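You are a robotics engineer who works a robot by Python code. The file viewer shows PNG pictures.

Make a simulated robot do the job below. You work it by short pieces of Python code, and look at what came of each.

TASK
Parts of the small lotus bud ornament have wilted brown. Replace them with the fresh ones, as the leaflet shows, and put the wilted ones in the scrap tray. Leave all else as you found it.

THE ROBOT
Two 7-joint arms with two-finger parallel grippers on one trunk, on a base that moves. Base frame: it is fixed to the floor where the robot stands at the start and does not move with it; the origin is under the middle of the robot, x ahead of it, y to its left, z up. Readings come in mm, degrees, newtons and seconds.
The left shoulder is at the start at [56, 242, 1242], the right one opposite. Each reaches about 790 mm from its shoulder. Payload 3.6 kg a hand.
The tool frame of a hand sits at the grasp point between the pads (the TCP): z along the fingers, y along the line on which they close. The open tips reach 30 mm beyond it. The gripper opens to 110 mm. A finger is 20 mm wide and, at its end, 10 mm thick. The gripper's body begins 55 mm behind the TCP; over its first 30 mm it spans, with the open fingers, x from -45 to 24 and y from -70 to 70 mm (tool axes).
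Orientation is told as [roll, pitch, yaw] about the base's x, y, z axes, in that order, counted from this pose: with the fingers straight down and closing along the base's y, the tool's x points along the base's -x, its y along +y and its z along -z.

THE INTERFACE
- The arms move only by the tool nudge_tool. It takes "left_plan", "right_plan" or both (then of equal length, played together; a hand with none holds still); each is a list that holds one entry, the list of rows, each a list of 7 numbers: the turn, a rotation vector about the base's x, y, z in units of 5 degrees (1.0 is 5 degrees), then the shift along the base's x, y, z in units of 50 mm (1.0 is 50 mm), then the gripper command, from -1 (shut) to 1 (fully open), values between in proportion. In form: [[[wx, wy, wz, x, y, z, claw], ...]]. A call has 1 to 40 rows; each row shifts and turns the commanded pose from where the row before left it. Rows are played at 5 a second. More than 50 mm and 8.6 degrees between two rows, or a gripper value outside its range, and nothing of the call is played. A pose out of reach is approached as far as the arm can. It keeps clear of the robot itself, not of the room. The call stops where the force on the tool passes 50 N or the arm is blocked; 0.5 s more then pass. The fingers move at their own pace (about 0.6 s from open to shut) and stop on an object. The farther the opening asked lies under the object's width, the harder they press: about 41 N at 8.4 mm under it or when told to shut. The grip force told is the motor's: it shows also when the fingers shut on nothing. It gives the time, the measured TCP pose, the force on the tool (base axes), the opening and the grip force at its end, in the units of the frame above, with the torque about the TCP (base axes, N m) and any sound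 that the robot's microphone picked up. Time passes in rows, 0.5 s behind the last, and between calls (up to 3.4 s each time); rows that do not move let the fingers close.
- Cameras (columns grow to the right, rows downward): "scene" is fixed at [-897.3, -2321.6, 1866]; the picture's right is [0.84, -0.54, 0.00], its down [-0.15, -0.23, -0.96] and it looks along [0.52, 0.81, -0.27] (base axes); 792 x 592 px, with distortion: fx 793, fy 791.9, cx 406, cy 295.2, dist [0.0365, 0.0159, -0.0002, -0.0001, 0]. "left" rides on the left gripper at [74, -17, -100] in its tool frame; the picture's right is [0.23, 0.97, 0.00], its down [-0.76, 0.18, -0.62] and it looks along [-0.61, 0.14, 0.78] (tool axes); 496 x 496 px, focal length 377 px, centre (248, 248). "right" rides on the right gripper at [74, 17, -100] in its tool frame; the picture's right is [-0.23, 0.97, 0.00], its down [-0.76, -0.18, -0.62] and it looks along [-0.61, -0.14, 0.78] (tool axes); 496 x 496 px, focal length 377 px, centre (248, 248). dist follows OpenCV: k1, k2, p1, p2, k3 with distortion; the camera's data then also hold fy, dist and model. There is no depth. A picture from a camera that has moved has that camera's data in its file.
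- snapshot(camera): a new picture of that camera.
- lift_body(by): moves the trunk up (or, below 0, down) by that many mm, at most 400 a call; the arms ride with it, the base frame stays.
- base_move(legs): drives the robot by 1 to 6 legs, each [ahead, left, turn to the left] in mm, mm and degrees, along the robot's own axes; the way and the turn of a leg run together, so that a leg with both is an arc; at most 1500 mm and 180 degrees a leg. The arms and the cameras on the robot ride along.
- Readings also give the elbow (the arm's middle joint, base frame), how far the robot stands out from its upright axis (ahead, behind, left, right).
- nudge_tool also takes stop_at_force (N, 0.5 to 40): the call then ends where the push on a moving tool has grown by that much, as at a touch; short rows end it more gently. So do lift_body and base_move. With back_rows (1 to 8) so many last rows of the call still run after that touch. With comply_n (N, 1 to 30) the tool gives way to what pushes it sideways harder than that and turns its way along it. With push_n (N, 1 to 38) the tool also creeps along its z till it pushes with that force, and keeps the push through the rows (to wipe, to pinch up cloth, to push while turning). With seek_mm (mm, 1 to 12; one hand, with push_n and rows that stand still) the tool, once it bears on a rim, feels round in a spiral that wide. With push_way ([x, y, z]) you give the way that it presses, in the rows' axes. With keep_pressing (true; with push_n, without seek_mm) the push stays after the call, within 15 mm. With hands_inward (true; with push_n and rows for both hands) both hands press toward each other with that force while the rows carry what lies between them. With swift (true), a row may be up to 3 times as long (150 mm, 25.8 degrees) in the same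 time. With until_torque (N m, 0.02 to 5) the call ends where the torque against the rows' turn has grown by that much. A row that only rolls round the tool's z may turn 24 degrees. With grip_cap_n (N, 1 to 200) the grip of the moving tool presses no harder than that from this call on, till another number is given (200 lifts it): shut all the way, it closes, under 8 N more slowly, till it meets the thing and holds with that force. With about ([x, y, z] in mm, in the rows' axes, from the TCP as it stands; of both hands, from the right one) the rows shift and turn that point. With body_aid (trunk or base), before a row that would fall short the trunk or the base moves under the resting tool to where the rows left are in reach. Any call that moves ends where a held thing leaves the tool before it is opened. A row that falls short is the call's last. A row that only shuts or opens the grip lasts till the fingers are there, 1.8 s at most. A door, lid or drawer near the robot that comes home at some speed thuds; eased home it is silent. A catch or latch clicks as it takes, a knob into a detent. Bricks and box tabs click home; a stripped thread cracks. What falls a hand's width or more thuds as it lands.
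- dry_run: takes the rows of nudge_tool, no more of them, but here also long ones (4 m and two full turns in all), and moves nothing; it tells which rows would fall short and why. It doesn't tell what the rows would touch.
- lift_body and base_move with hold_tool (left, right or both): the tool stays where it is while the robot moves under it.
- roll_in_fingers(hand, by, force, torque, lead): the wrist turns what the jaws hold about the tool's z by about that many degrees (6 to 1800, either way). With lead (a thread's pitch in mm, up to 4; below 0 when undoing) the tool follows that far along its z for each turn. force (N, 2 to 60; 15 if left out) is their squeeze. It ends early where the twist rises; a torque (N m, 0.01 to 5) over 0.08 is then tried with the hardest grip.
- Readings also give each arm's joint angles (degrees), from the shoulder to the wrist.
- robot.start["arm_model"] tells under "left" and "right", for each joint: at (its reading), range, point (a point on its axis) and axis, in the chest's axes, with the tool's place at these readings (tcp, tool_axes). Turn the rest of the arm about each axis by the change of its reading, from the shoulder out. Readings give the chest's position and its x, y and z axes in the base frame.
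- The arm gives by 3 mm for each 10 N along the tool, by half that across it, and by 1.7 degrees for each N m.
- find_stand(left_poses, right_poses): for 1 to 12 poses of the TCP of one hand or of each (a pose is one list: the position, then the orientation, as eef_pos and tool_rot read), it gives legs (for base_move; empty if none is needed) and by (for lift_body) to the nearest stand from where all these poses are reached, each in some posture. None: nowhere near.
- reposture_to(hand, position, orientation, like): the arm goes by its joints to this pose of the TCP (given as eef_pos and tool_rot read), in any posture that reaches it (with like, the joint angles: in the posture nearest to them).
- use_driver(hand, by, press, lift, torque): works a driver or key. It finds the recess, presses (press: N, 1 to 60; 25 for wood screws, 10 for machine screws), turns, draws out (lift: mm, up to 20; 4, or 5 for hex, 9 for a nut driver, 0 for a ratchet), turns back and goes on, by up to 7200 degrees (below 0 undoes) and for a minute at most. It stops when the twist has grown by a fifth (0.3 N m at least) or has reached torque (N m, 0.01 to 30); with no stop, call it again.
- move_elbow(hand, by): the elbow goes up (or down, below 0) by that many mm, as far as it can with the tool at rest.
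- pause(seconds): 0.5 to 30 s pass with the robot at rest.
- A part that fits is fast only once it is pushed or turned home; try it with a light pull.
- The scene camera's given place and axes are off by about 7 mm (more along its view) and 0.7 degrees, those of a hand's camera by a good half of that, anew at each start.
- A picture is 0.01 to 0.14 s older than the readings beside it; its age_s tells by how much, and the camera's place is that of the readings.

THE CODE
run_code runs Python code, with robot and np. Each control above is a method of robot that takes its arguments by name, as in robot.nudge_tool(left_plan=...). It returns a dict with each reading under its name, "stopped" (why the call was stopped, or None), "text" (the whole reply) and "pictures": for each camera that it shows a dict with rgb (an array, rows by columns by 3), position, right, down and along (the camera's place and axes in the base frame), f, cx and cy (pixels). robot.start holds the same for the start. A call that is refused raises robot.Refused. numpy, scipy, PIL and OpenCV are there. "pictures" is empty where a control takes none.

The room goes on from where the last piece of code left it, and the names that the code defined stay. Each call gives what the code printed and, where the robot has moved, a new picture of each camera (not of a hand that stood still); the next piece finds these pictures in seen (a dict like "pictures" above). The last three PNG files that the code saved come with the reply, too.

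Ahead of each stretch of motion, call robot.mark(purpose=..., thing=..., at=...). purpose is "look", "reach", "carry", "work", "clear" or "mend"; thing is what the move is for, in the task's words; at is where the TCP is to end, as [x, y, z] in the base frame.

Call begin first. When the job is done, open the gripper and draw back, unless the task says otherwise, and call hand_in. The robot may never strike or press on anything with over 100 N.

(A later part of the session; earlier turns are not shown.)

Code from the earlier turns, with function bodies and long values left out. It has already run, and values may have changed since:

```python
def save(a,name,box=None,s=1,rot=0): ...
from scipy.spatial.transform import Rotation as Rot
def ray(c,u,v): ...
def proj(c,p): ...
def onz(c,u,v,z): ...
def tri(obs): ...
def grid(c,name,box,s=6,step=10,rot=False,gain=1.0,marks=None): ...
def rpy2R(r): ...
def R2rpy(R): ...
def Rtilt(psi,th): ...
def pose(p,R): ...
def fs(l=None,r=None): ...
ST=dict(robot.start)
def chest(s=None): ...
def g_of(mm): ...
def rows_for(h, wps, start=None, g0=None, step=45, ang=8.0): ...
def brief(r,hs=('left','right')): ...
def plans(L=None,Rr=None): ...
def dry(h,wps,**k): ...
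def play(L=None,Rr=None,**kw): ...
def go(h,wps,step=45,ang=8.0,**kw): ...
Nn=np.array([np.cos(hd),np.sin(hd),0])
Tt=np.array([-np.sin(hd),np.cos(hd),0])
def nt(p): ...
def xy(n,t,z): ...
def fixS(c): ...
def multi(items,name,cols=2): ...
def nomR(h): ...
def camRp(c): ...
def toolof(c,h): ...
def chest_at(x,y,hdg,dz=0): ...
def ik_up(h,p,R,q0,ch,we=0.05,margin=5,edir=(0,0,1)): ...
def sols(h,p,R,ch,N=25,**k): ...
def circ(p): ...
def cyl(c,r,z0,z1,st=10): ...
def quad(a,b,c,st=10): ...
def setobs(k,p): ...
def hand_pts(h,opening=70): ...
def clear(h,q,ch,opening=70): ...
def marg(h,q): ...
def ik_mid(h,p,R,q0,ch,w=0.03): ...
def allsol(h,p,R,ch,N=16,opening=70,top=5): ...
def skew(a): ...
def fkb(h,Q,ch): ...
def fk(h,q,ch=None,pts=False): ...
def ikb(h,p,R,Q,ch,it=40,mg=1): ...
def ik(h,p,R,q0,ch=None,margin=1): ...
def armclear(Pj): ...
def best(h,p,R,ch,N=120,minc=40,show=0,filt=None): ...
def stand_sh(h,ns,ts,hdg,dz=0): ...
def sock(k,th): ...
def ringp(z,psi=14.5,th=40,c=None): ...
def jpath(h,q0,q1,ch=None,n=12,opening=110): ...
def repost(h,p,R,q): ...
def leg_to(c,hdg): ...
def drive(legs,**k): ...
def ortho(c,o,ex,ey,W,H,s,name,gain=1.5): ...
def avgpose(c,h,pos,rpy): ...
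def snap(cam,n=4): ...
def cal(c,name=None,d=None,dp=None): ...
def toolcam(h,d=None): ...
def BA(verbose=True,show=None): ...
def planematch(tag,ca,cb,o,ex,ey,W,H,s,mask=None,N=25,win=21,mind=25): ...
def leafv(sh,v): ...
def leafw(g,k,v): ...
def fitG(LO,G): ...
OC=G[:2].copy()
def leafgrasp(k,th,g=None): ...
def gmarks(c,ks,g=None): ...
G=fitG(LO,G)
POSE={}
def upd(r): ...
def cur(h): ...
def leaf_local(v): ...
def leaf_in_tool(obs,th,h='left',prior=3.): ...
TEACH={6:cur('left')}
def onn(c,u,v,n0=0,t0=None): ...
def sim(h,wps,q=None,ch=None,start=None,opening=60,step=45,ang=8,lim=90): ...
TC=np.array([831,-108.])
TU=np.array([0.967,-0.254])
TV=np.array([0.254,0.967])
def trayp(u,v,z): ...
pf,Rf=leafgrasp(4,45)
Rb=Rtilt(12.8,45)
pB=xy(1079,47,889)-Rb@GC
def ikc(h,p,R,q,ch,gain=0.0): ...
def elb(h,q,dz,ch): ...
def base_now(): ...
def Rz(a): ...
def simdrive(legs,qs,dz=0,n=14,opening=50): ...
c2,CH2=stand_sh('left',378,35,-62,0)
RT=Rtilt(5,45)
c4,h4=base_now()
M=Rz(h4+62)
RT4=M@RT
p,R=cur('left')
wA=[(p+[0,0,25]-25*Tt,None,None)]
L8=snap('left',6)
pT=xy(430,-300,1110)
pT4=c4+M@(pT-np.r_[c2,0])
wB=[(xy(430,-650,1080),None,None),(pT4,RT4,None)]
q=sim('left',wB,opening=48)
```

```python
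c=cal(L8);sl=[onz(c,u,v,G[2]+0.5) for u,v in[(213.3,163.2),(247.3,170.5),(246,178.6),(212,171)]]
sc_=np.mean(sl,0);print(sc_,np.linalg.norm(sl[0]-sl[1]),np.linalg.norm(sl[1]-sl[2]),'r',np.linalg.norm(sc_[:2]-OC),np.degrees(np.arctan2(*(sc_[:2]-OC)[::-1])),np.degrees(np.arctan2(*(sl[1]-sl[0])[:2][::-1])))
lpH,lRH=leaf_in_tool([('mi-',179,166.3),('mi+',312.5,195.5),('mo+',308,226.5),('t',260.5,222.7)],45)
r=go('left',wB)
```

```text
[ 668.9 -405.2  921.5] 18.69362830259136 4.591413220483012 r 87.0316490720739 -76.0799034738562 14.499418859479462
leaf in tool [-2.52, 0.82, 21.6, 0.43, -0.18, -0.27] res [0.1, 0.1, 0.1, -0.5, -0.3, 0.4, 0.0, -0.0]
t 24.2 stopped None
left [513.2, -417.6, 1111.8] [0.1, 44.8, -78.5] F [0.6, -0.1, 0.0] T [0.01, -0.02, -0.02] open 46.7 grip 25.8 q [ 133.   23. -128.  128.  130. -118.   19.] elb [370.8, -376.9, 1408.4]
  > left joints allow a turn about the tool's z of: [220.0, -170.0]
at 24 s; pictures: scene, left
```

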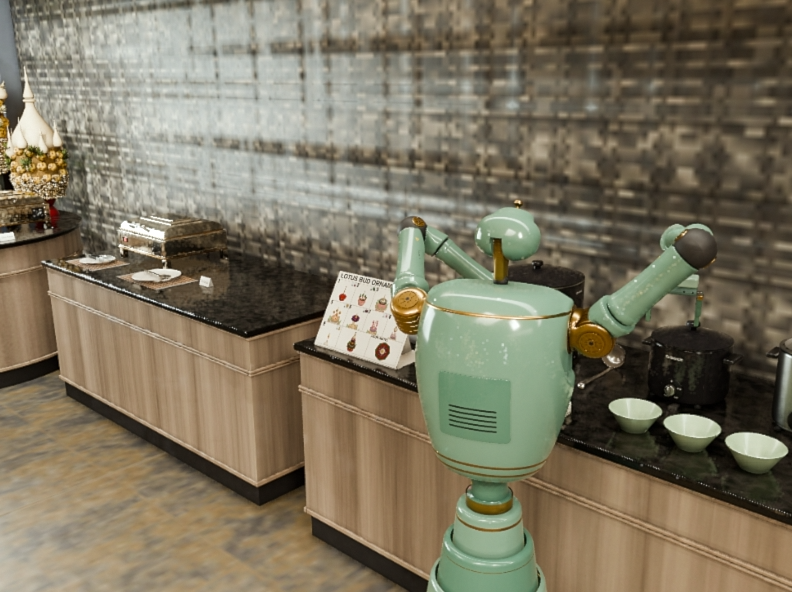

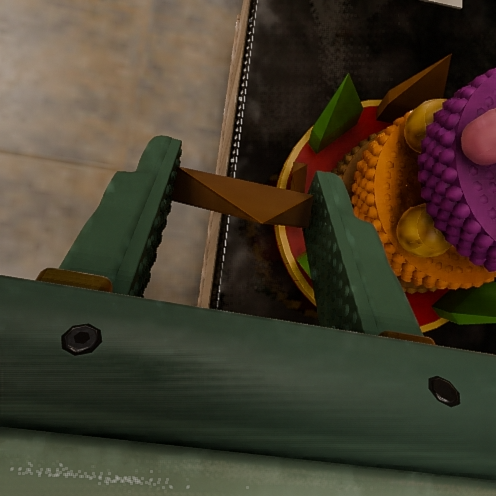

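```python
c2s=np.r_[c2,0]-8*Nn
r=drive([leg_to(c2s,-62)])
print('shoulder',nt(fk('left',ST['left_joint angles'],pts=True)[2][1]))
L9=snap('left',4);S9=snap('scene',6)
grid(S9,'s1.png',(180,160,540,592),3,step=20,gain=1.2)
```

```text
t 31.5 stopped None
left [479.1, -140.8, 1112.8] [0.0, 44.6, -173.7] F [-1.4, -0.4, 0.2] T [0.0, 0.0, 0.0] open 46.7 grip 25.9 q [ 133.   23. -128.  128.  130. -118.   19.] elb [535.5, -2.4, 1407.0]
right [-107.2, -374.8, 1240.2] [-0.1, -0.1, -60.7] F [-0.6, -0.1, -0.1] T [0.0, -0.02, 0.05] open 109.7 grip 0.0 q [ 20. 138.  -7. 120. 164. -92.  42.] elb [-294.1, -152.9, 1471.4]
  > cut short: leg 1
base [88.0, 91.1, -60.7] nt [110.2  62.4   0. ] [438.0, 311.0, 413.0, 525.0] [107.3, 60.9, 1244.8]
shoulder [ 360.4   62.6 1243. ]
at 32 s; pictures: scene, right, left, s1.png
```

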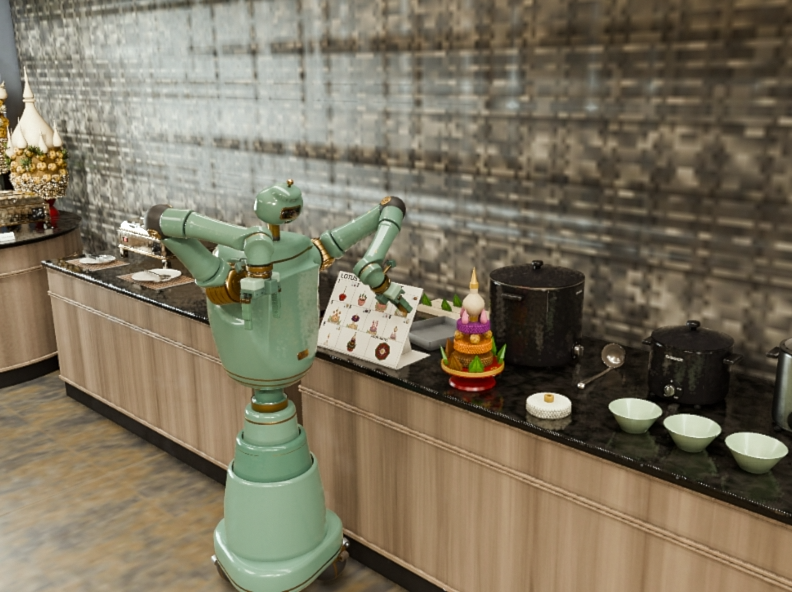

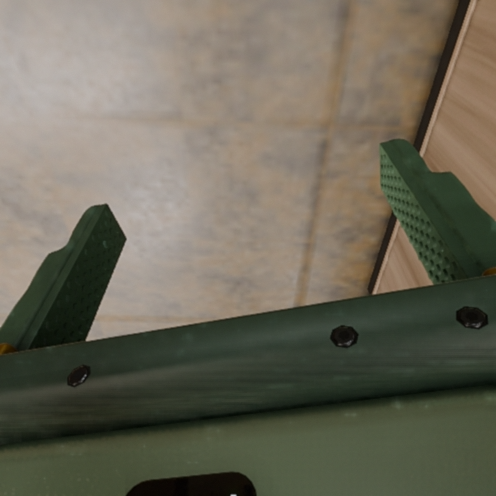

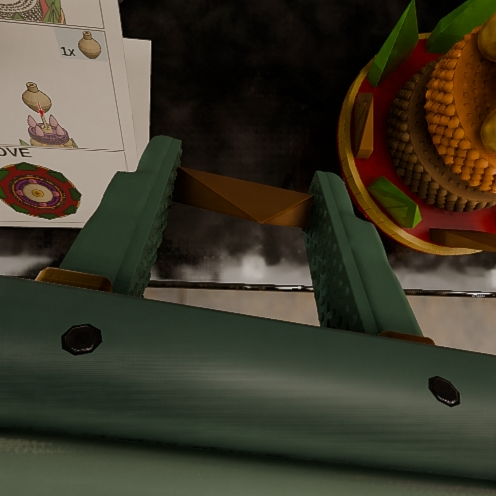

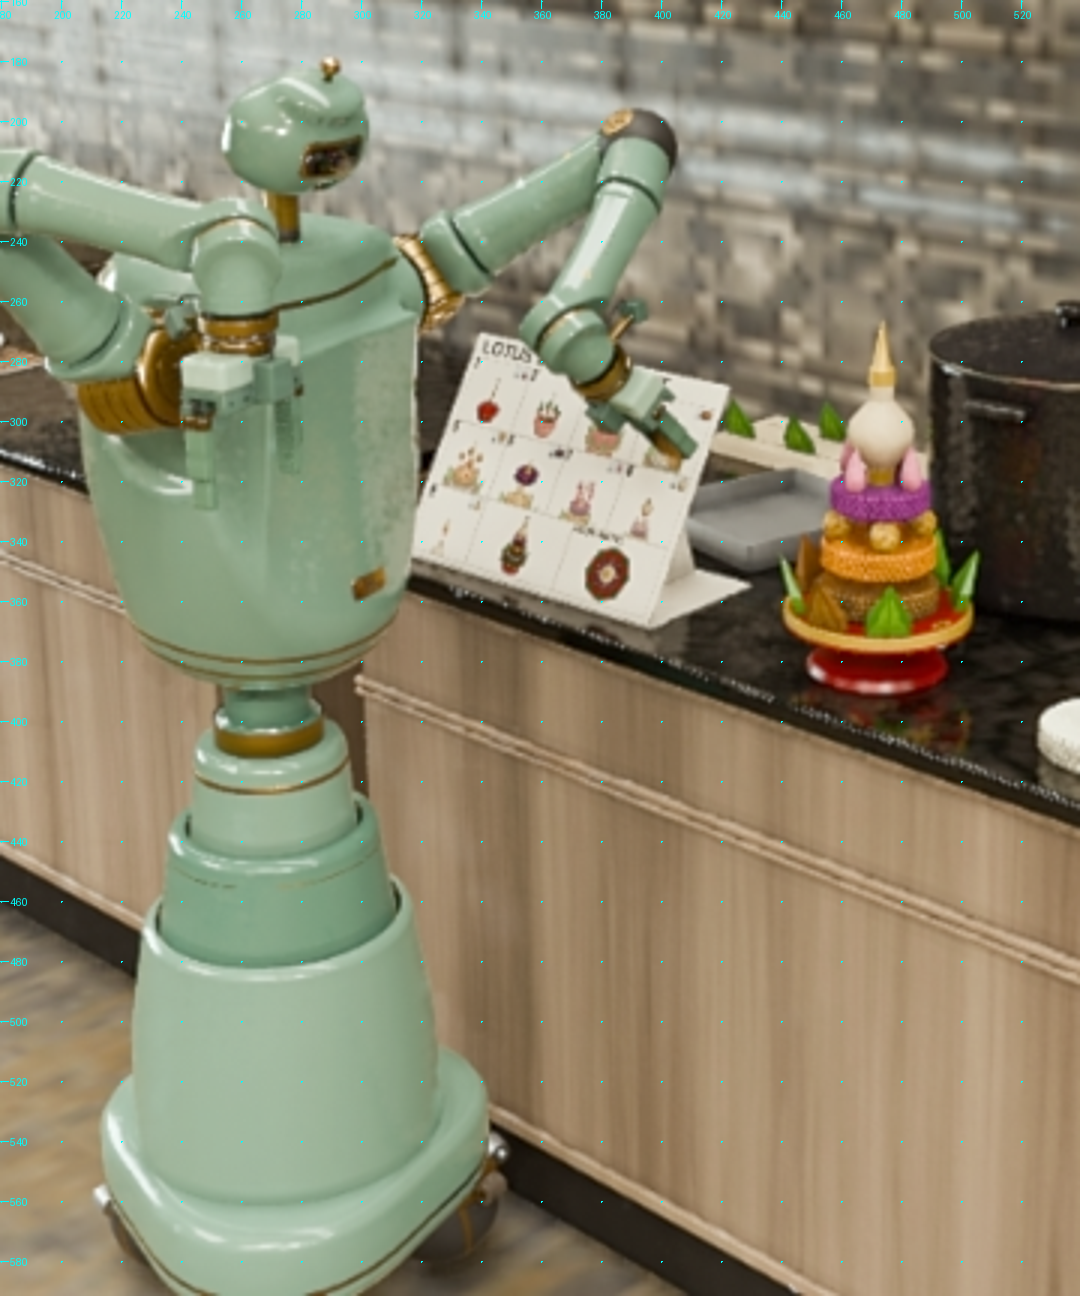

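```python
print(r['text']);print({k:v for k,v in r.items() if k not in('pictures','text') and not k.startswith(('left','right'))})
c,h=base_now();Sc=cal(S9)
mk=[proj(Sc,c+Rz(h)@np.array([rr*np.cos(np.radians(a)),rr*np.sin(np.radians(a)),z])) for a in(60,180,-60) for rr in(200,250,300) for z in(0,)]
mk+=[proj(Sc,xy(449+0.0385*(t-60),t,0)) for t in range(-200,260,50)]+[proj(Sc,xy(426+0.0385*(t-60),t,85)) for t in range(-200,260,50)]
grid(S9,'s1.png',(195,490,385,592),7,step=10,gain=1.6,marks=mk)
```

```text
time: 31.5
left_eef_pos: [479.1, -140.8, 1112.8]
left_tool_rot: [0.0, 44.6, -173.7]
left_force: [-1.4, -0.4, 0.2]
left_wrist_torque: [0.0, 0.0, 0.0]
left_opening: 46.7
left_grasp_force: 25.9
left_joint angles: [132.7, 22.8, -127.6, 127.6, 130.4, -118.4, 19.3]
left_elbow: [535.5, -2.4, 1407.0]
right_eef_pos: [-107.2, -374.8, 1240.2]
right_tool_rot: [-0.1, -0.1, -60.7]
right_force: [-0.6, -0.1, -0.1]
right_wrist_torque: [0.0, -0.02, 0.05]
right_opening: 109.7
right_grasp_force: 0.0
right_joint angles: [19.5, 138.2, -7.3, 119.5, 163.7, -92.0, 42.0]
right_elbow: [-294.1, -152.9, 1471.4]
trunk travel left (down, up): [-358.0, 405.0]
robot x, y, heading: [88.0, 91.1, -60.7]
stands out: [438.0, 311.0, 413.0, 525.0]
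chest position: [107.3, 60.9, 1244.8]
chest axes: [[0.4868, -0.8677, -0.1008], [0.8721, 0.4893, -0.0001], [0.0494, -0.0878, 0.9949]]
cut short: leg 1
{'stopped': None, 'time': 31.5, 'trunk travel left (down, up)': [-358.0, 405.0], 'robot x, y, heading': [88.0, 91.1, -60.7], 'stands out': [438.0, 311.0, 413.0, 525.0], 'chest position': [107.3, 60.9, 1244.8], 'chest axes': [[0.4868, -0.8677, -0.1008], [0.8721, 0.4893, -0.0001], [0.0494, -0.0878, 0.9949]], 'cut short': 'leg 1'}
at 32 s; pictures: s1.png
```

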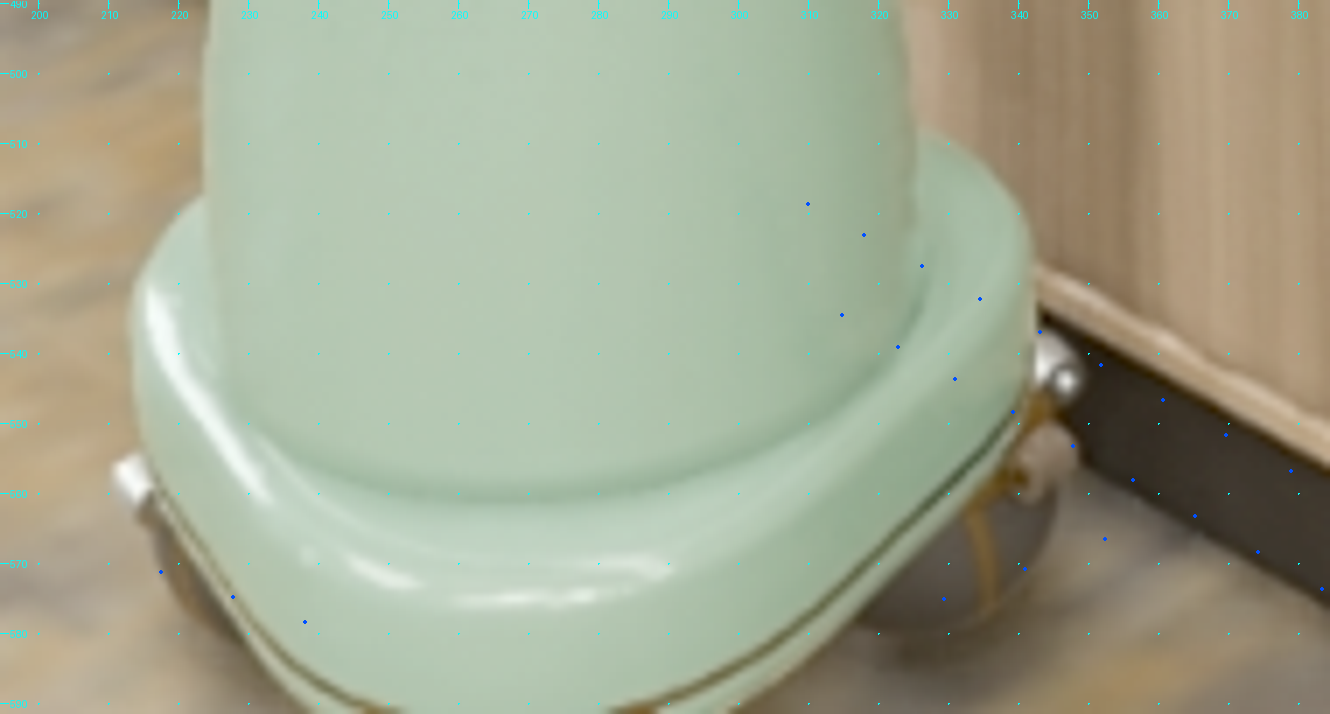

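```python
c,h=base_now();tgt=c+21*Nn-25*Tt
r=drive([leg_to(tgt,h-1.5)])
print('shoulder',nt(fk('left',ST['left_joint angles'],pts=True)[2][1]))
ch=chest();q0=np.array(ST['left_joint angles'])
for dz in(-80,-110,-140):
    q=elb('left',q0,dz,ch);print(dz,np.round(q),clear('left',q,ch))
    q=sim('left',[(xy(620,-320,1160),Rtilt(0,47),None),(xy(830,-220,1130),Rtilt(0,50),None),(trayp(78,72,1000),None,None),(trayp(78,72,905),None,None)],q=q)
```

```text
t 33.2 stopped None
left [499.5, -168.6, 1111.9] [-0.1, 44.7, -175.2] F [0.6, 0.3, 0.1] T [-0.01, 0.03, -0.01] open 46.7 grip 25.8 q [ 133.   23. -128.  128.  130. -118.   19.] elb [556.9, -35.2, 1405.8]
right [-92.9, -387.8, 1238.3] [-0.1, -0.1, -62.2] F [1.0, 0.7, 0.4] T [-0.02, -0.02, 0.01] open 109.7 grip 0.2 q [ 20. 138.  -7. 120. 164. -92.  42.] elb [-272.6, -163.5, 1474.8]
base [115.1, 76.1, -62.1] nt [132.   40.3   0. ] [438.0, 309.0, 412.0, 526.0] [134.0, 42.9, 1244.7]
shoulder [ 381.7   31.6 1243. ]
-80 [ 115.   31. -109.  128.  147. -154.   43.] {'stack': (108.56333529949451, 'hand'), 'leaflet': (131.32966570642975, 'hand'), 'pot': (295.17166062640734, 'upper'), 'counter': (242.86642948819215, 'hand')}
[ 620. -320. 1160.] 5 r q [  94.   66.  -76.  123.  126. -162.   -2.] err 0.0 dq 13 E [ 679.  -66. 1244.] {'stack': (83, 'hand'), 'leaflet': (67, 'hand')}
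[ 830. -220. 1130.] 6 r q [ 59.  99. -52. 109.  86. -95. -74.] err 0.0 dq 15 E [ 685.  103. 1273.] {'leaflet': (57, 'hand')}
[ 925.  -58. 1000.] 6 r q [ 56. 114. -88.  97.  62. -39. -90.] err 0.0 dq 11 E [ 658.  164. 1307.] {}
[925. -58. 905.] 3 r q [  61.  103. -105.   89.   40.  -31.  -70.] err 0.0 dq 7 E [ 679.  129. 1260.] {'counter': (34, 'hand')}
-110 [ 112.   32. -106.  128.  154. -163.   51.] {'stack': (108.56333529949374, 'hand'), 'leaflet': (131.32966570642927, 'hand'), 'pot': (284.8851728576432, 'upper'), 'counter': (242.86642948819147, 'hand')}
[ 620. -320. 1160.] 5 r q [  94.   66.  -76.  123.  126. -162.   -2.] err 0.0 dq 13 E [ 679.  -66. 1244.] {'stack': (83, 'hand'), 'leaflet': (67, 'hand')}
[ 830. -220. 1130.] 6 r q [ 59.  99. -52. 109.  86. -95. -74.] err 0.0 dq 15 E [ 685.  103. 1273.] {'leaflet': (57, 'hand')}
[ 925.  -58. 1000.] 6 r q [ 56. 114. -88.  97.  62. -39. -90.] err 0.0 dq 11 E [ 658.  164. 1307.] {}
[925. -58. 905.] 3 r q [  61.  103. -105.   89.   40.  -31.  -70.] err 0.0 dq 7 E [ 679.  129. 1260.] {'counter': (34, 'hand')}
-140 [ 112.   32. -106.  128.  154. -163.   51.] {'stack': (108.56333529949374, 'hand'), 'leaflet': (131.32966570642927, 'hand'), 'pot': (284.8851728576432, 'upper'), 'counter': (242.86642948819147, 'hand')}
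[ 620. -320. 1160.] 5 r q [  94.   66.  -76.  123.  126. -162.   -2.] err 0.0 dq 13 E [ 679.  -66. 1244.] {'stack': (83, 'hand'), 'leaflet': (67, 'hand')}
[ 830. -220. 1130.] 6 r q [ 59.  99. -52. 109.  86. -95. -74.] err 0.0 dq 15 E [ 685.  103. 1273.] {'leaflet': (57, 'hand')}
[ 925.  -58. 1000.] 6 r q [ 56. 114. -88.  97.  62. -39. -90.] err 0.0 dq 11 E [ 658.  164. 1307.] {}
[925. -58. 905.] 3 r q [  61.  103. -105.   89.   40.  -31.  -70.] err 0.0 dq 7 E [ 679.  129. 1260.] {'counter': (34, 'hand')}
at 33 s; pictures: scene, right, left
```

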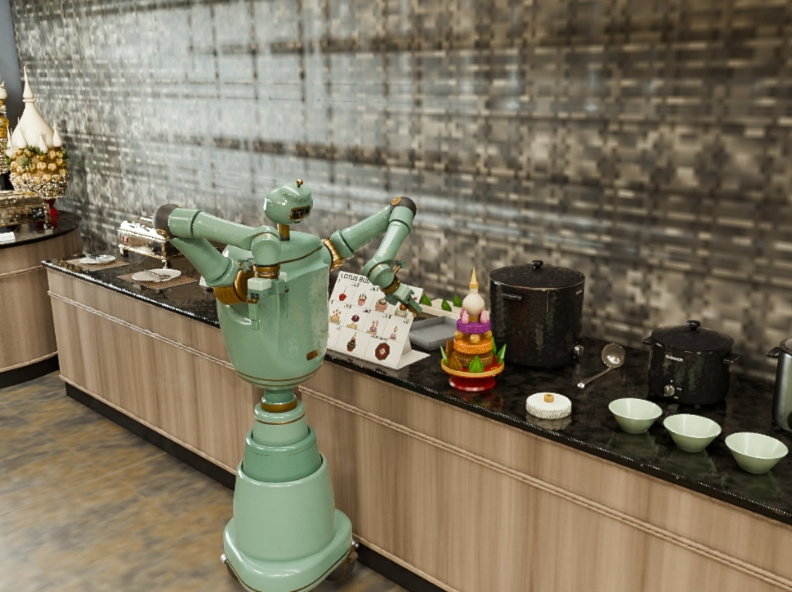

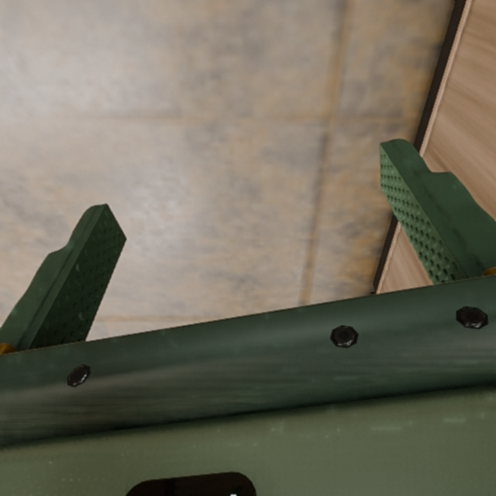

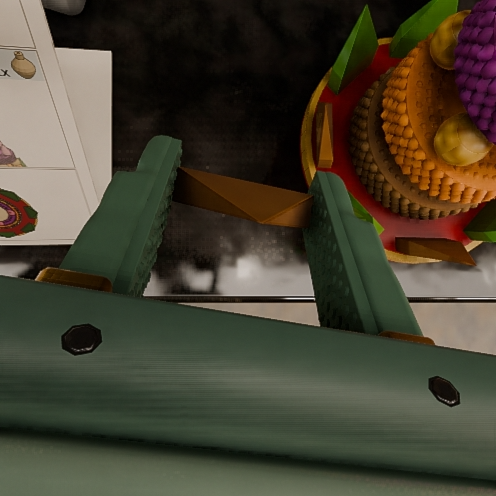

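```python
for dz in(0,-45):
  for hd_,zz,th in((0,1160,47),(-15,1150,60)):
    q=elb('left',q0,dz,ch) if dz else q0;print('---',dz,hd_,zz,th,np.round(q))
    q=sim('left',[(xy(620,-330,zz),Rtilt(hd_,th),None),(xy(830,-240,zz-20),Rtilt(hd_,th),None),(trayp(78,72,1000),Rtilt(0,55),None),(trayp(78,72,905),None,None)],q=q)
```

```text
--- 0 0 1160 47 [ 133.   23. -128.  128.  130. -118.   19.]
[ 620. -330. 1160.] 5 r q [ 133.   61. -124.  121.  110. -125.  -21.] err 0.0 dq 10 E [ 666.  -62. 1336.] {'stack': (77, 'hand'), 'leaflet': (74, 'hand')}
[ 830. -240. 1140.] 6 r q [ 134.   94. -120.  108.   82. -106.  -73.] err 0.0 dq 9 E [ 691.   82. 1233.] {'leaflet': (60, 'hand'), 'pot': (74, 'hand')}
[ 925.  -58. 1000.] 6 r q [ 134.  123. -120.   94.   71.  -80. -116.] err 0.0 dq 8 E [ 631.  191. 1139.] {'leaflet': (-14, 'upper')}
[925. -58. 905.] 3 r q [ 140.  124. -137.   86.   60.  -63. -117.] err 0.0 dq 6 E [ 627.  181. 1116.] {'leaflet': (-31, 'upper'), 'counter': (33, 'hand')}
--- 0 -15 1150 60 [ 133.   23. -128.  128.  130. -118.   19.]
[ 620. -330. 1150.] 5 r q [ 127.   70. -112.  119.  110. -114.  -49.] err 0.0 dq 16 E [ 683.  -30. 1302.] {'stack': (75, 'hand'), 'leaflet': (71, 'hand')}
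[ 830. -240. 1130.] 6 r q [ 127.   95. -110.  100.   97. -100.  -98.] err 0.0 dq 8 E [ 690.   87. 1235.] {'leaflet': (68, 'hand'), 'pot': (80, 'hand')}
[ 925.  -58. 1000.] 6 r q [ 126.  121. -118.   94.   72.  -76. -114.] err 0.0 dq 5 E [ 636.  196. 1161.] {'leaflet': (8, 'upper')}
[925. -58. 905.] 3 r q [ 133.  120. -138.   86.   61.  -58. -113.] err 0.0 dq 7 E [ 638.  182. 1144.] {'leaflet': (-6, 'upper'), 'counter': (33, 'hand')}
--- -45 0 1160 47 [ 123.   28. -117.  128.  137. -137.   30.]
[ 620. -330. 1160.] 5 r q [ 113.   65.  -99.  121.  115. -142.  -15.] err 0.0 dq 12 E [ 676.  -67. 1285.] {'stack': (77, 'hand'), 'leaflet': (74, 'hand')}
[ 830. -240. 1140.] 6 r q [ 103.   94.  -91.  108.   82. -104.  -72.] err 0.0 dq 10 E [ 691.   84. 1244.] {'leaflet': (60, 'hand'), 'pot': (74, 'hand')}
[ 925.  -58. 1000.] 6 r q [  99.  115. -108.   94.   75.  -61. -109.] err 0.0 dq 7 E [ 649.  195. 1227.] {'leaflet': (74, 'upper')}
[925. -58. 905.] 3 r q [ 102.  108. -129.   86.   61.  -42. -100.] err 0.0 dq 8 E [ 666.  161. 1217.] {'leaflet': (70, 'upper'), 'counter': (33, 'hand')}
--- -45 -15 1150 60 [ 123.   28. -117.  128.  137. -137.   30.]
[ 620. -330. 1150.] 5 r q [ 102.   71.  -83.  119.  112. -127.  -45.] err 0.0 dq 18 E [ 687.  -38. 1260.] {'stack': (75, 'hand'), 'leaflet': (71, 'hand')}
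[ 830. -240. 1130.] 6 r q [ 95.  95. -80. 100.  97. -97. -98.] err 0.0 dq 9 E [ 690.   89. 1248.] {'leaflet': (68, 'hand'), 'pot': (80, 'hand')}
[ 925.  -58. 1000.] 6 r q [  90.  114. -103.   94.   75.  -56. -107.] err 0.0 dq 7 E [ 652.  190. 1247.] {}
[925. -58. 905.] 3 r q [  91.  106. -123.   86.   61.  -38.  -96.] err 0.0 dq 7 E [ 671.  152. 1232.] {'leaflet': (82, 'upper'), 'counter': (33, 'hand')}
at 33 s; pictures: none, as the robot has not moved
```

```python
robot.mark(purpose='carry',thing='wilted leaf',at=[float(a) for a in trayp(78,72,905)])
r=upd(robot.move_elbow(hand='left',by=-50));brief(r,['left'])
POSE['left']=(np.array(r['left_eef_pos']),rpy2R(r['left_tool_rot']))
w1=[(xy(620,-330,1155),Rtilt(-10,55),None),(xy(830,-235,1130),Rtilt(-5,55),None)]
w2=[(trayp(78,72,1000),Rtilt(0,55),None),(trayp(78,72,905),None,None)]
q=sim('left',w1+w2)
if ST['left_joint angles'][0]<127: r=go('left',w1);q=sim('left',w2)
```

```text
t 34.1 stopped None
left [499.8, -168.5, 1111.9] [-0.1, 44.7, -175.1] F [-1.0, -0.2, 0.0] T [0.02, 0.03, -0.01] open 46.7 grip 25.9 q [ 123.   29. -117.  128.  138. -138.   31.] elb [587.6, -32.6, 1356.9]
[ 620. -330. 1155.] 5 r q [ 103.   69.  -85.  120.  112. -133.  -35.] err 0.0 dq 17 E [ 684.  -46. 1261.] {'stack': (76, 'hand'), 'leaflet': (72, 'hand')}
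[ 830. -235. 1130.] 6 r q [  95.   94.  -81.  104.   91. -100.  -83.] err 0.0 dq 8 E [ 689.   89. 1245.] {'leaflet': (63, 'hand'), 'pot': (80, 'hand')}
[ 925.  -58. 1000.] 6 r q [  91.  114. -103.   94.   75.  -57. -107.] err 0.0 dq 7 E [ 651.  191. 1243.] {'leaflet': (90, 'upper')}
[925. -58. 905.] 3 r q [  92.  106. -123.   86.   61.  -39.  -97.] err 0.0 dq 7 E [ 670.  153. 1230.] {'leaflet': (80, 'upper'), 'counter': (33, 'hand')}
t 37.4 stopped None
left [859.2, 9.8, 1129.4] [0.2, 34.8, 174.7] F [0.4, -0.4, 0.0] T [0.03, 0.05, -0.03] open 46.7 grip 25.6 q [  99.   95.  -85.  104.   91. -100.  -83.] elb [635.6, 284.0, 1247.4]
  > left joints allow a turn about the tool's z of: [90.0, -250.0]
[ 925.  -58. 1000.] 6 r q [  95.  115. -106.   94.   75.  -59. -108.] err 0.0 dq 7 E [ 650.  193. 1236.] {'leaflet': (82, 'upper')}
[925. -58. 905.] 3 r q [  97.  106. -126.   86.   61.  -40.  -98.] err 0.0 dq 7 E [ 668.  157. 1224.] {'leaflet': (76, 'upper'), 'counter': (33, 'hand')}
at 37 s; pictures: scene, left
```

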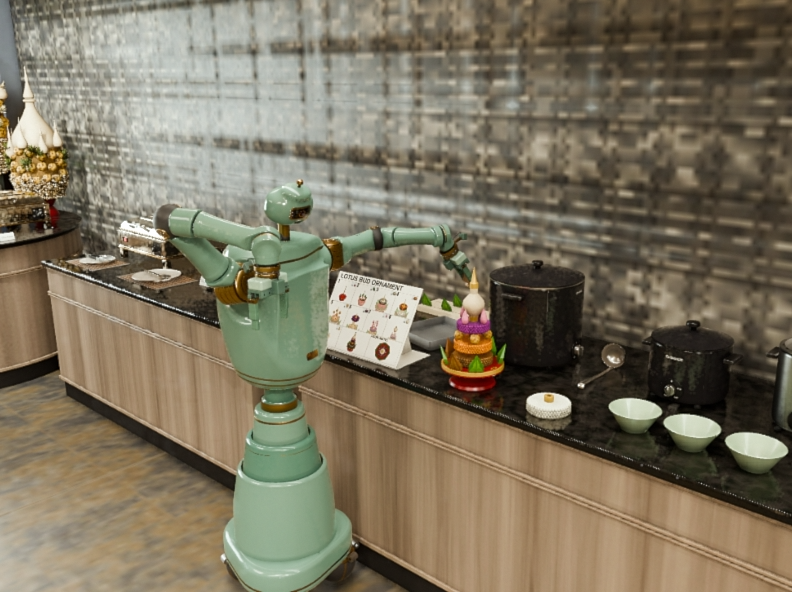

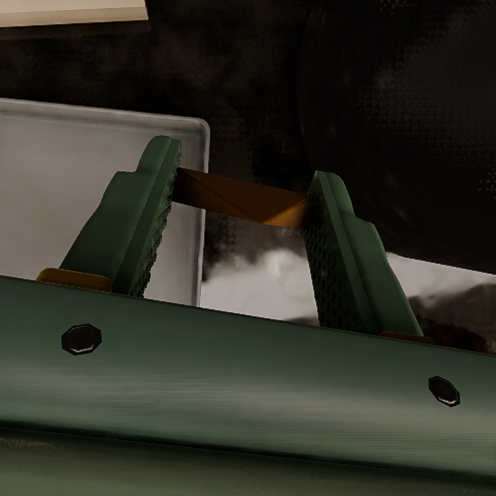

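```python
L10=snap('left',3);c=cal(L10)
for u,v in[(208,121),(2,99),(201,300)]:
    a=nt(onz(c,u,v,886))[:2]-TC;print(a@TU,a@TV)
print(nt(onz(c,148,19,846)))
robot.mark(purpose='carry',thing='wilted leaf',at=[float(a) for a in trayp(76,55,908)])
w2=[(trayp(74,55,990),Rtilt(0,55),None),(trayp(76,55,925),None,None,35)]
r=go('left',w2);L11=snap('left',3)
sim('left',[(trayp(76,55,905),None,None)])
```

```text
118.69598687457726 -114.19080202727301
119.3392760899074 60.88977390906387
-47.68562166537365 -117.505138856147
[1031. -213.  846.]
t 39.5 stopped None
left [903.2, 191.7, 922.9] [-0.2, 35.3, 180.0] F [-0.5, -0.1, -0.1] T [0.0, -0.03, 0.0] open 46.7 grip 26.0 q [  96.  107. -121.   88.   63.  -45.  -97.] elb [592.7, 340.0, 1232.7]
  > left joints allow a turn about the tool's z of: [80.0, -300.0]
[918. -74. 905.] 1 r q [  96.  104. -126.   87.   59.  -41.  -93.] err 0.0 dq 4 E [ 673.  146. 1228.] {'leaflet': (79, 'upper'), 'counter': (34, 'hand')}
at 39 s; pictures: scene, left
```

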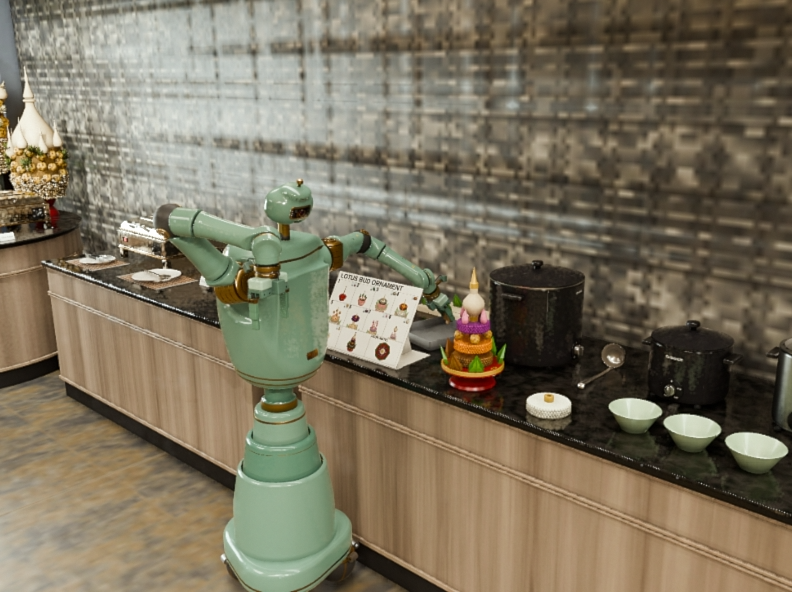

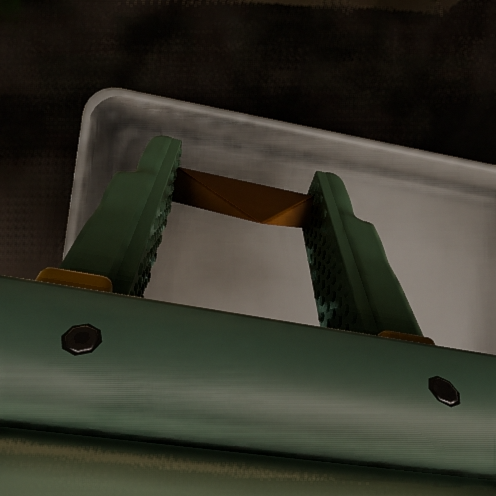

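```python
r=go('left',[(trayp(74,55,907),None,None,16),(None,None,g_of(61))])
robot.mark(purpose='clear',thing='wilted leaf in the scrap tray',at=[float(a) for a in trayp(55,45,990)])
r=go('left',[(trayp(55,45,990),None,None)])
L12=snap('left',6)
grid(L12,'l1.png',(100,40,380,300),4.5,step=10,gain=1.8)
wb=[(xy(810,-240,1130),Rtilt(-5,55),None),(xy(620,-330,1150),Rtilt(-5,55),None),(xy(440,-340,1100),Rtilt(5,48),None),(pf-85*Rf[:,2]+[0,0,10]+40*Tt,Rf,None),(pf-55*Rf[:,2],Rf,None)]
q=sim('left',wb+[(pf,None,None)])
```

```text
t 40.5 stopped None
left [901.4, 188.3, 909.0] [-0.2, 35.3, 179.9] F [0.4, 0.5, 0.4] T [0.0, 0.04, -0.04] open 60.9 grip 0.0 q [  95.  105. -124.   88.   60.  -42.  -93.] elb [602.9, 333.8, 1229.7]
  > left joints allow a turn about the tool's z of: [80.0, -300.0]
t 41.4 stopped None
left [881.3, 180.6, 987.0] [-0.2, 35.3, 179.9] F [-0.3, 1.1, 0.4] T [0.02, 0.01, -0.02] open 60.9 grip 0.0 q [  98.  114. -110.  100.   69.  -61.  -98.] elb [571.5, 367.9, 1234.2]
  > left joints allow a turn about the tool's z of: [80.0, -290.0]
[ 810. -240. 1130.] 6 r q [ 102.   94.  -89.  107.   91. -102.  -78.] err 0.0 dq 7 E [ 689.   86. 1249.] {'leaflet': (85, 'upper'), 'pot': (84, 'hand')}
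[ 620. -330. 1150.] 5 r q [ 106.   68.  -91.  119.  112. -133.  -29.] err 0.0 dq 10 E [ 680.  -52. 1274.] {'stack': (87, 'hand'), 'leaflet': (58, 'hand'), 'pot': (84, 'hand')}
[ 440. -340. 1100.] 5 r q [ 114.   31. -113.  119.  132. -139.   24.] err 0.0 dq 13 E [ 568. -204. 1329.] {'stack': (57, 'hand'), 'leaflet': (76, 'hand')}
[ 362. -445. 1027.] 4 r q [  99.    6. -111.   77.  127. -139.   20.] err 0.0 dq 13 E [ 445. -273. 1254.] {'stack': (66, 'hand')}
[ 383. -486.  996.] 2 r q [  90.    4. -105.   62.  112. -136.    6.] err 0.0 dq 8 E [ 434. -273. 1209.] {'stack': (63, 'hand')}
[ 422. -488.  957.] 2 r q [  85.    8. -104.   61.  101. -129.   -1.] err 0.0 dq 5 E [ 454. -264. 1182.] {'stack': (21, 'hand'), 'counter': (87, 'hand')}
at 41 s; pictures: scene, left, l1.png
```

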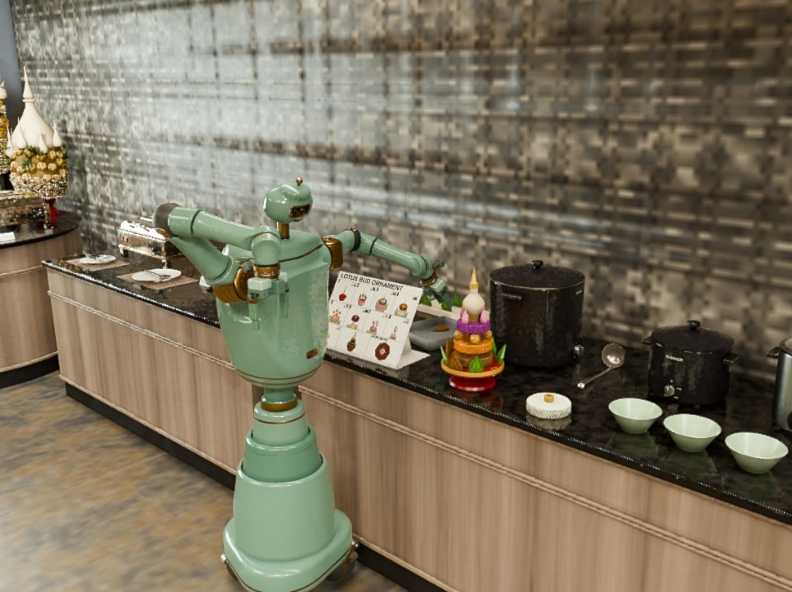

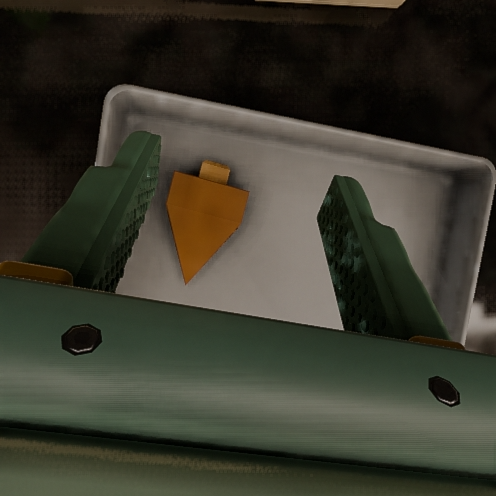

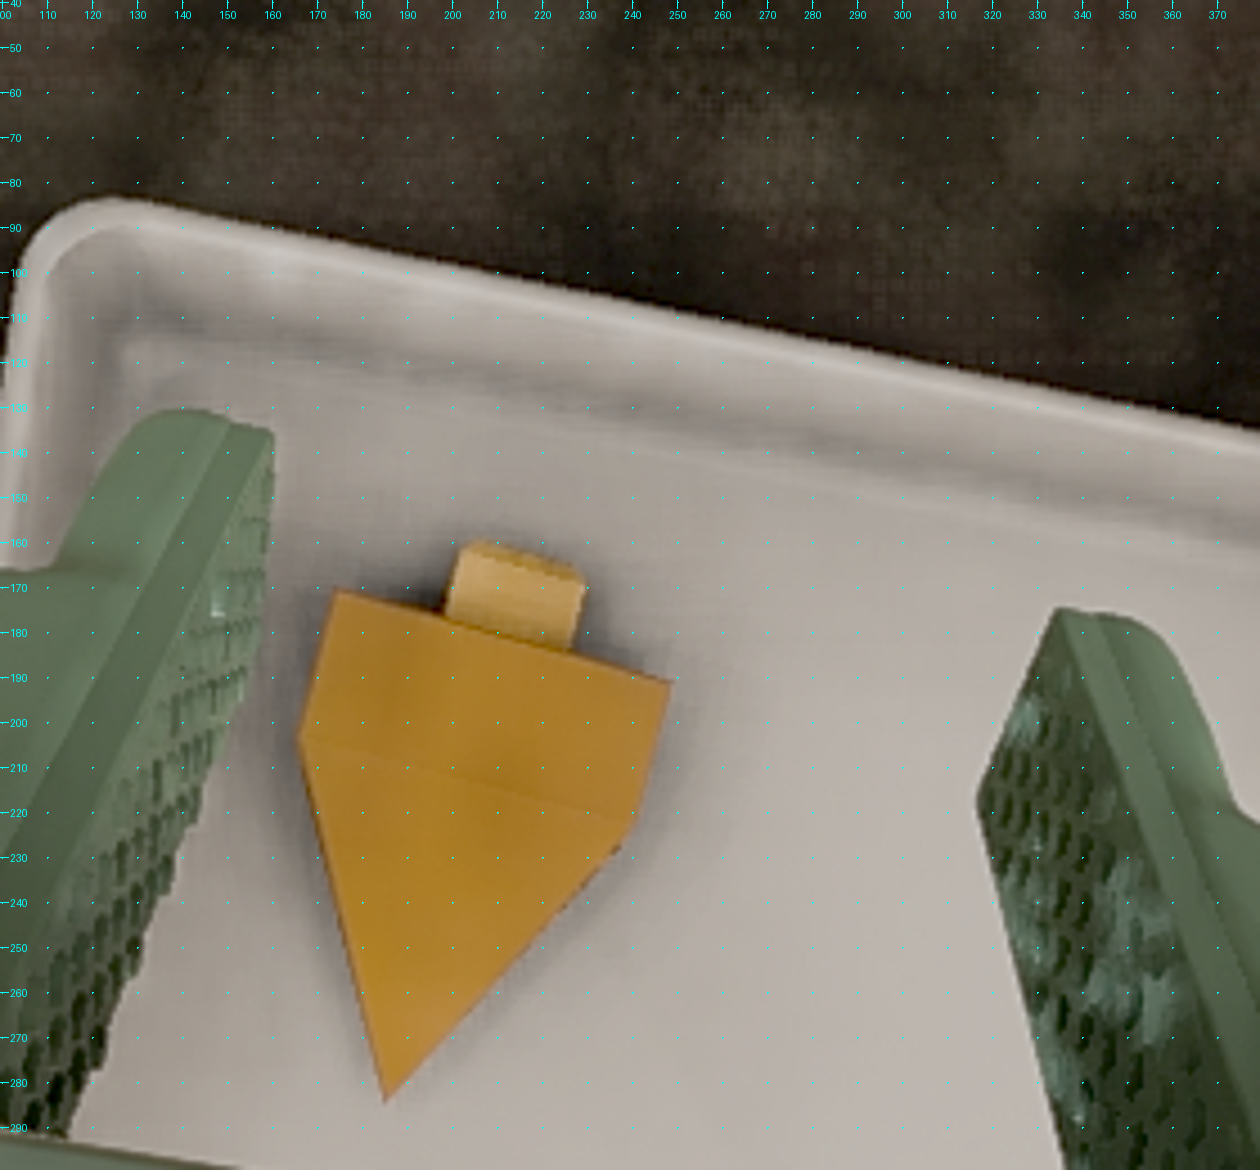

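```python
robot.mark(purpose='reach',thing='wilted leaf at the front of the ornament',at=[float(a) for a in pf])
r=go('left',wb)
L13=snap('left',6)
grid(L13,'l1.png',(60,0,480,220),3.2,step=20,gain=1.7,marks=gmarks(L13,[3,4,5]))
```

```text
t 46.9 stopped None
left [505.8, -359.9, 999.1] [0.0, 45.1, -165.5] F [0.3, 0.2, 0.4] T [0.0, 0.0, 0.01] open 60.9 grip 0.1 q [  92.    3. -108.   62.  114. -134.    5.] elb [493.8, -141.2, 1216.3]
  > left joints allow a turn about the tool's z of: [190.0, -180.0]
at 47 s; pictures: scene, left, l1.png
```

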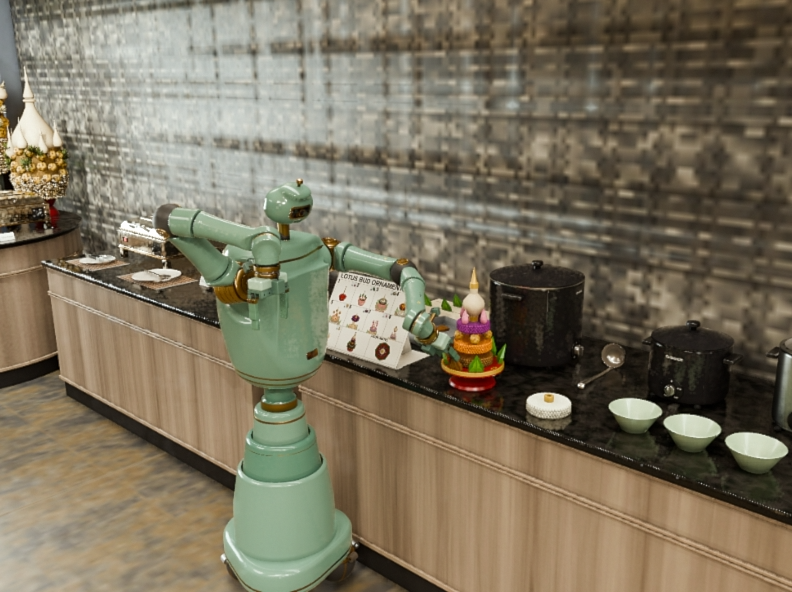

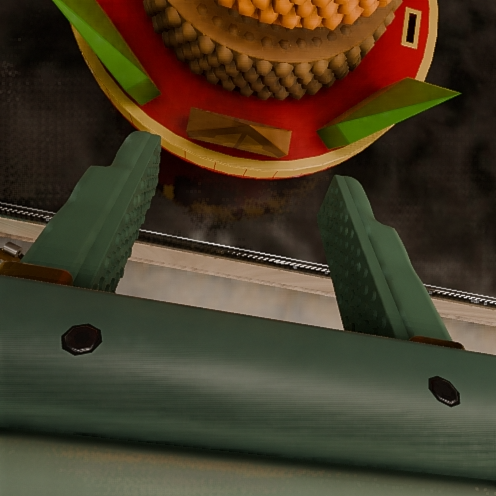

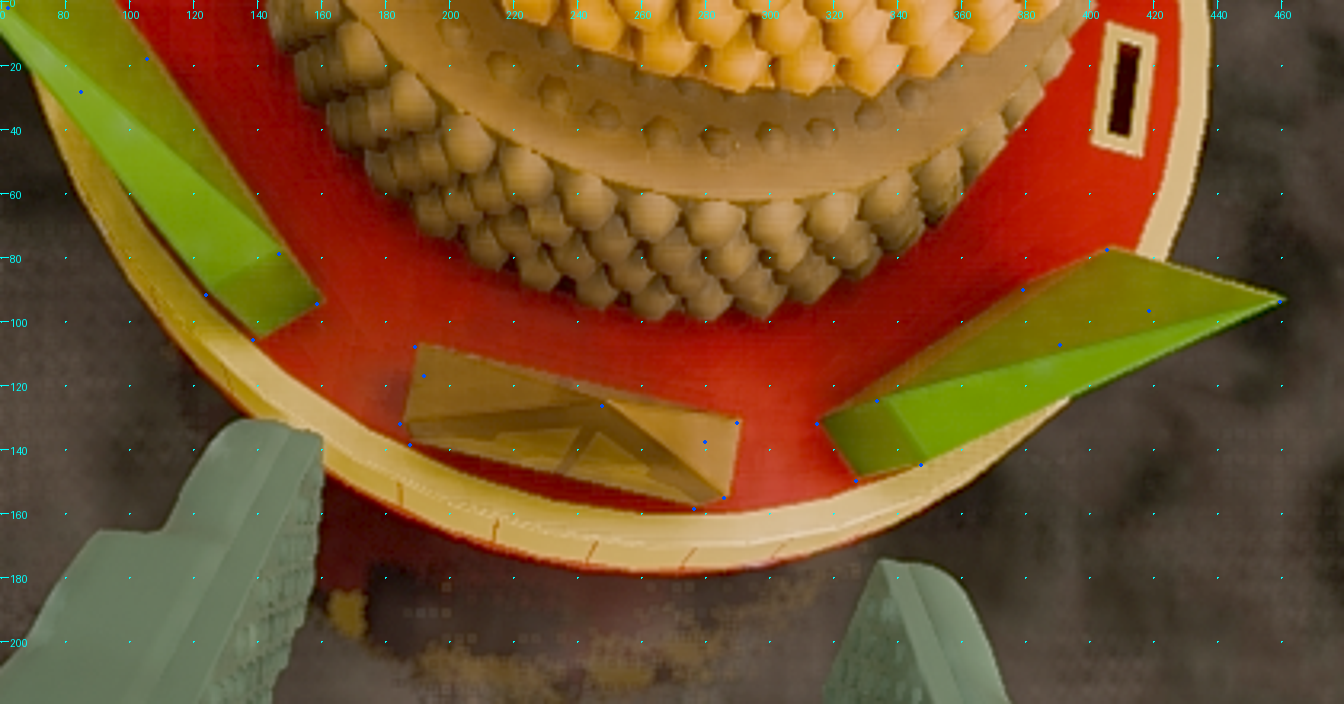

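```python
def take_leaf(pg,Rg,thing):
    r=go('left',[(pg,Rg,None,28)],stop_at_force=5)
    if r['stopped']: return None
    r=play([[0.]*6+[-1.]],grip_cap_n=28)
    return snap('left',4)
L14=take_leaf(pf,Rf,'front');TEACH[4]=cur('left')
if L14 is not None and 44<ST['left_opening']<50:
    robot.mark(purpose='carry',thing='wilted leaf',at=[float(a) for a in trayp(76,-5,908)])
    p,R=cur('left');u=np.r_[R[:2,2],0];u/=np.linalg.norm(u)
    r=go('left',[(p+[0,0,20],None,None,10),(p+[0,0,50]-27*u,None,None)])
    L15=snap('left',6)
    multi([(L14,(140,100,360,260),3.1,dict(step=10,gain=1.6)),(L15,(140,100,360,260),3.1,dict(step=10,gain=1.6))],'l1.png')
```

```text
t 49.7 stopped None
left [545.2, -345.4, 956.7] [0.0, 45.1, -165.5] F [0.6, -1.0, 0.7] T [0.0, 0.01, 0.01] open 60.9 grip 0.0 q [  87.    8. -107.   62.  104. -127.   -0.] elb [514.8, -125.3, 1189.7]
  > left joints allow a turn about the tool's z of: [170.0, -180.0]
t 51.1 stopped None
left [544.3, -346.1, 957.5] [0.4, 45.1, -165.6] F [0.6, -3.7, 0.6] T [-0.03, 0.01, -0.07] open 47.0 grip 24.5 q [  87.    8. -107.   63.  103. -127.   -0.] elb [514.6, -126.2, 1190.6]
  > left joints allow a turn about the tool's z of: [170.0, -180.0]
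t 52.2 stopped None
left [515.9, -353.0, 1004.4] [0.2, 45.1, -165.5] F [-0.1, 0.3, 0.8] T [0.0, 0.04, -0.02] open 47.0 grip 24.3 q [  93.    6. -108.   66.  114. -134.    6.] elb [505.2, -136.2, 1224.7]
  > left joints allow a turn about the tool's z of: [190.0, -180.0]
at 52 s; pictures: scene, left, l1.png
```

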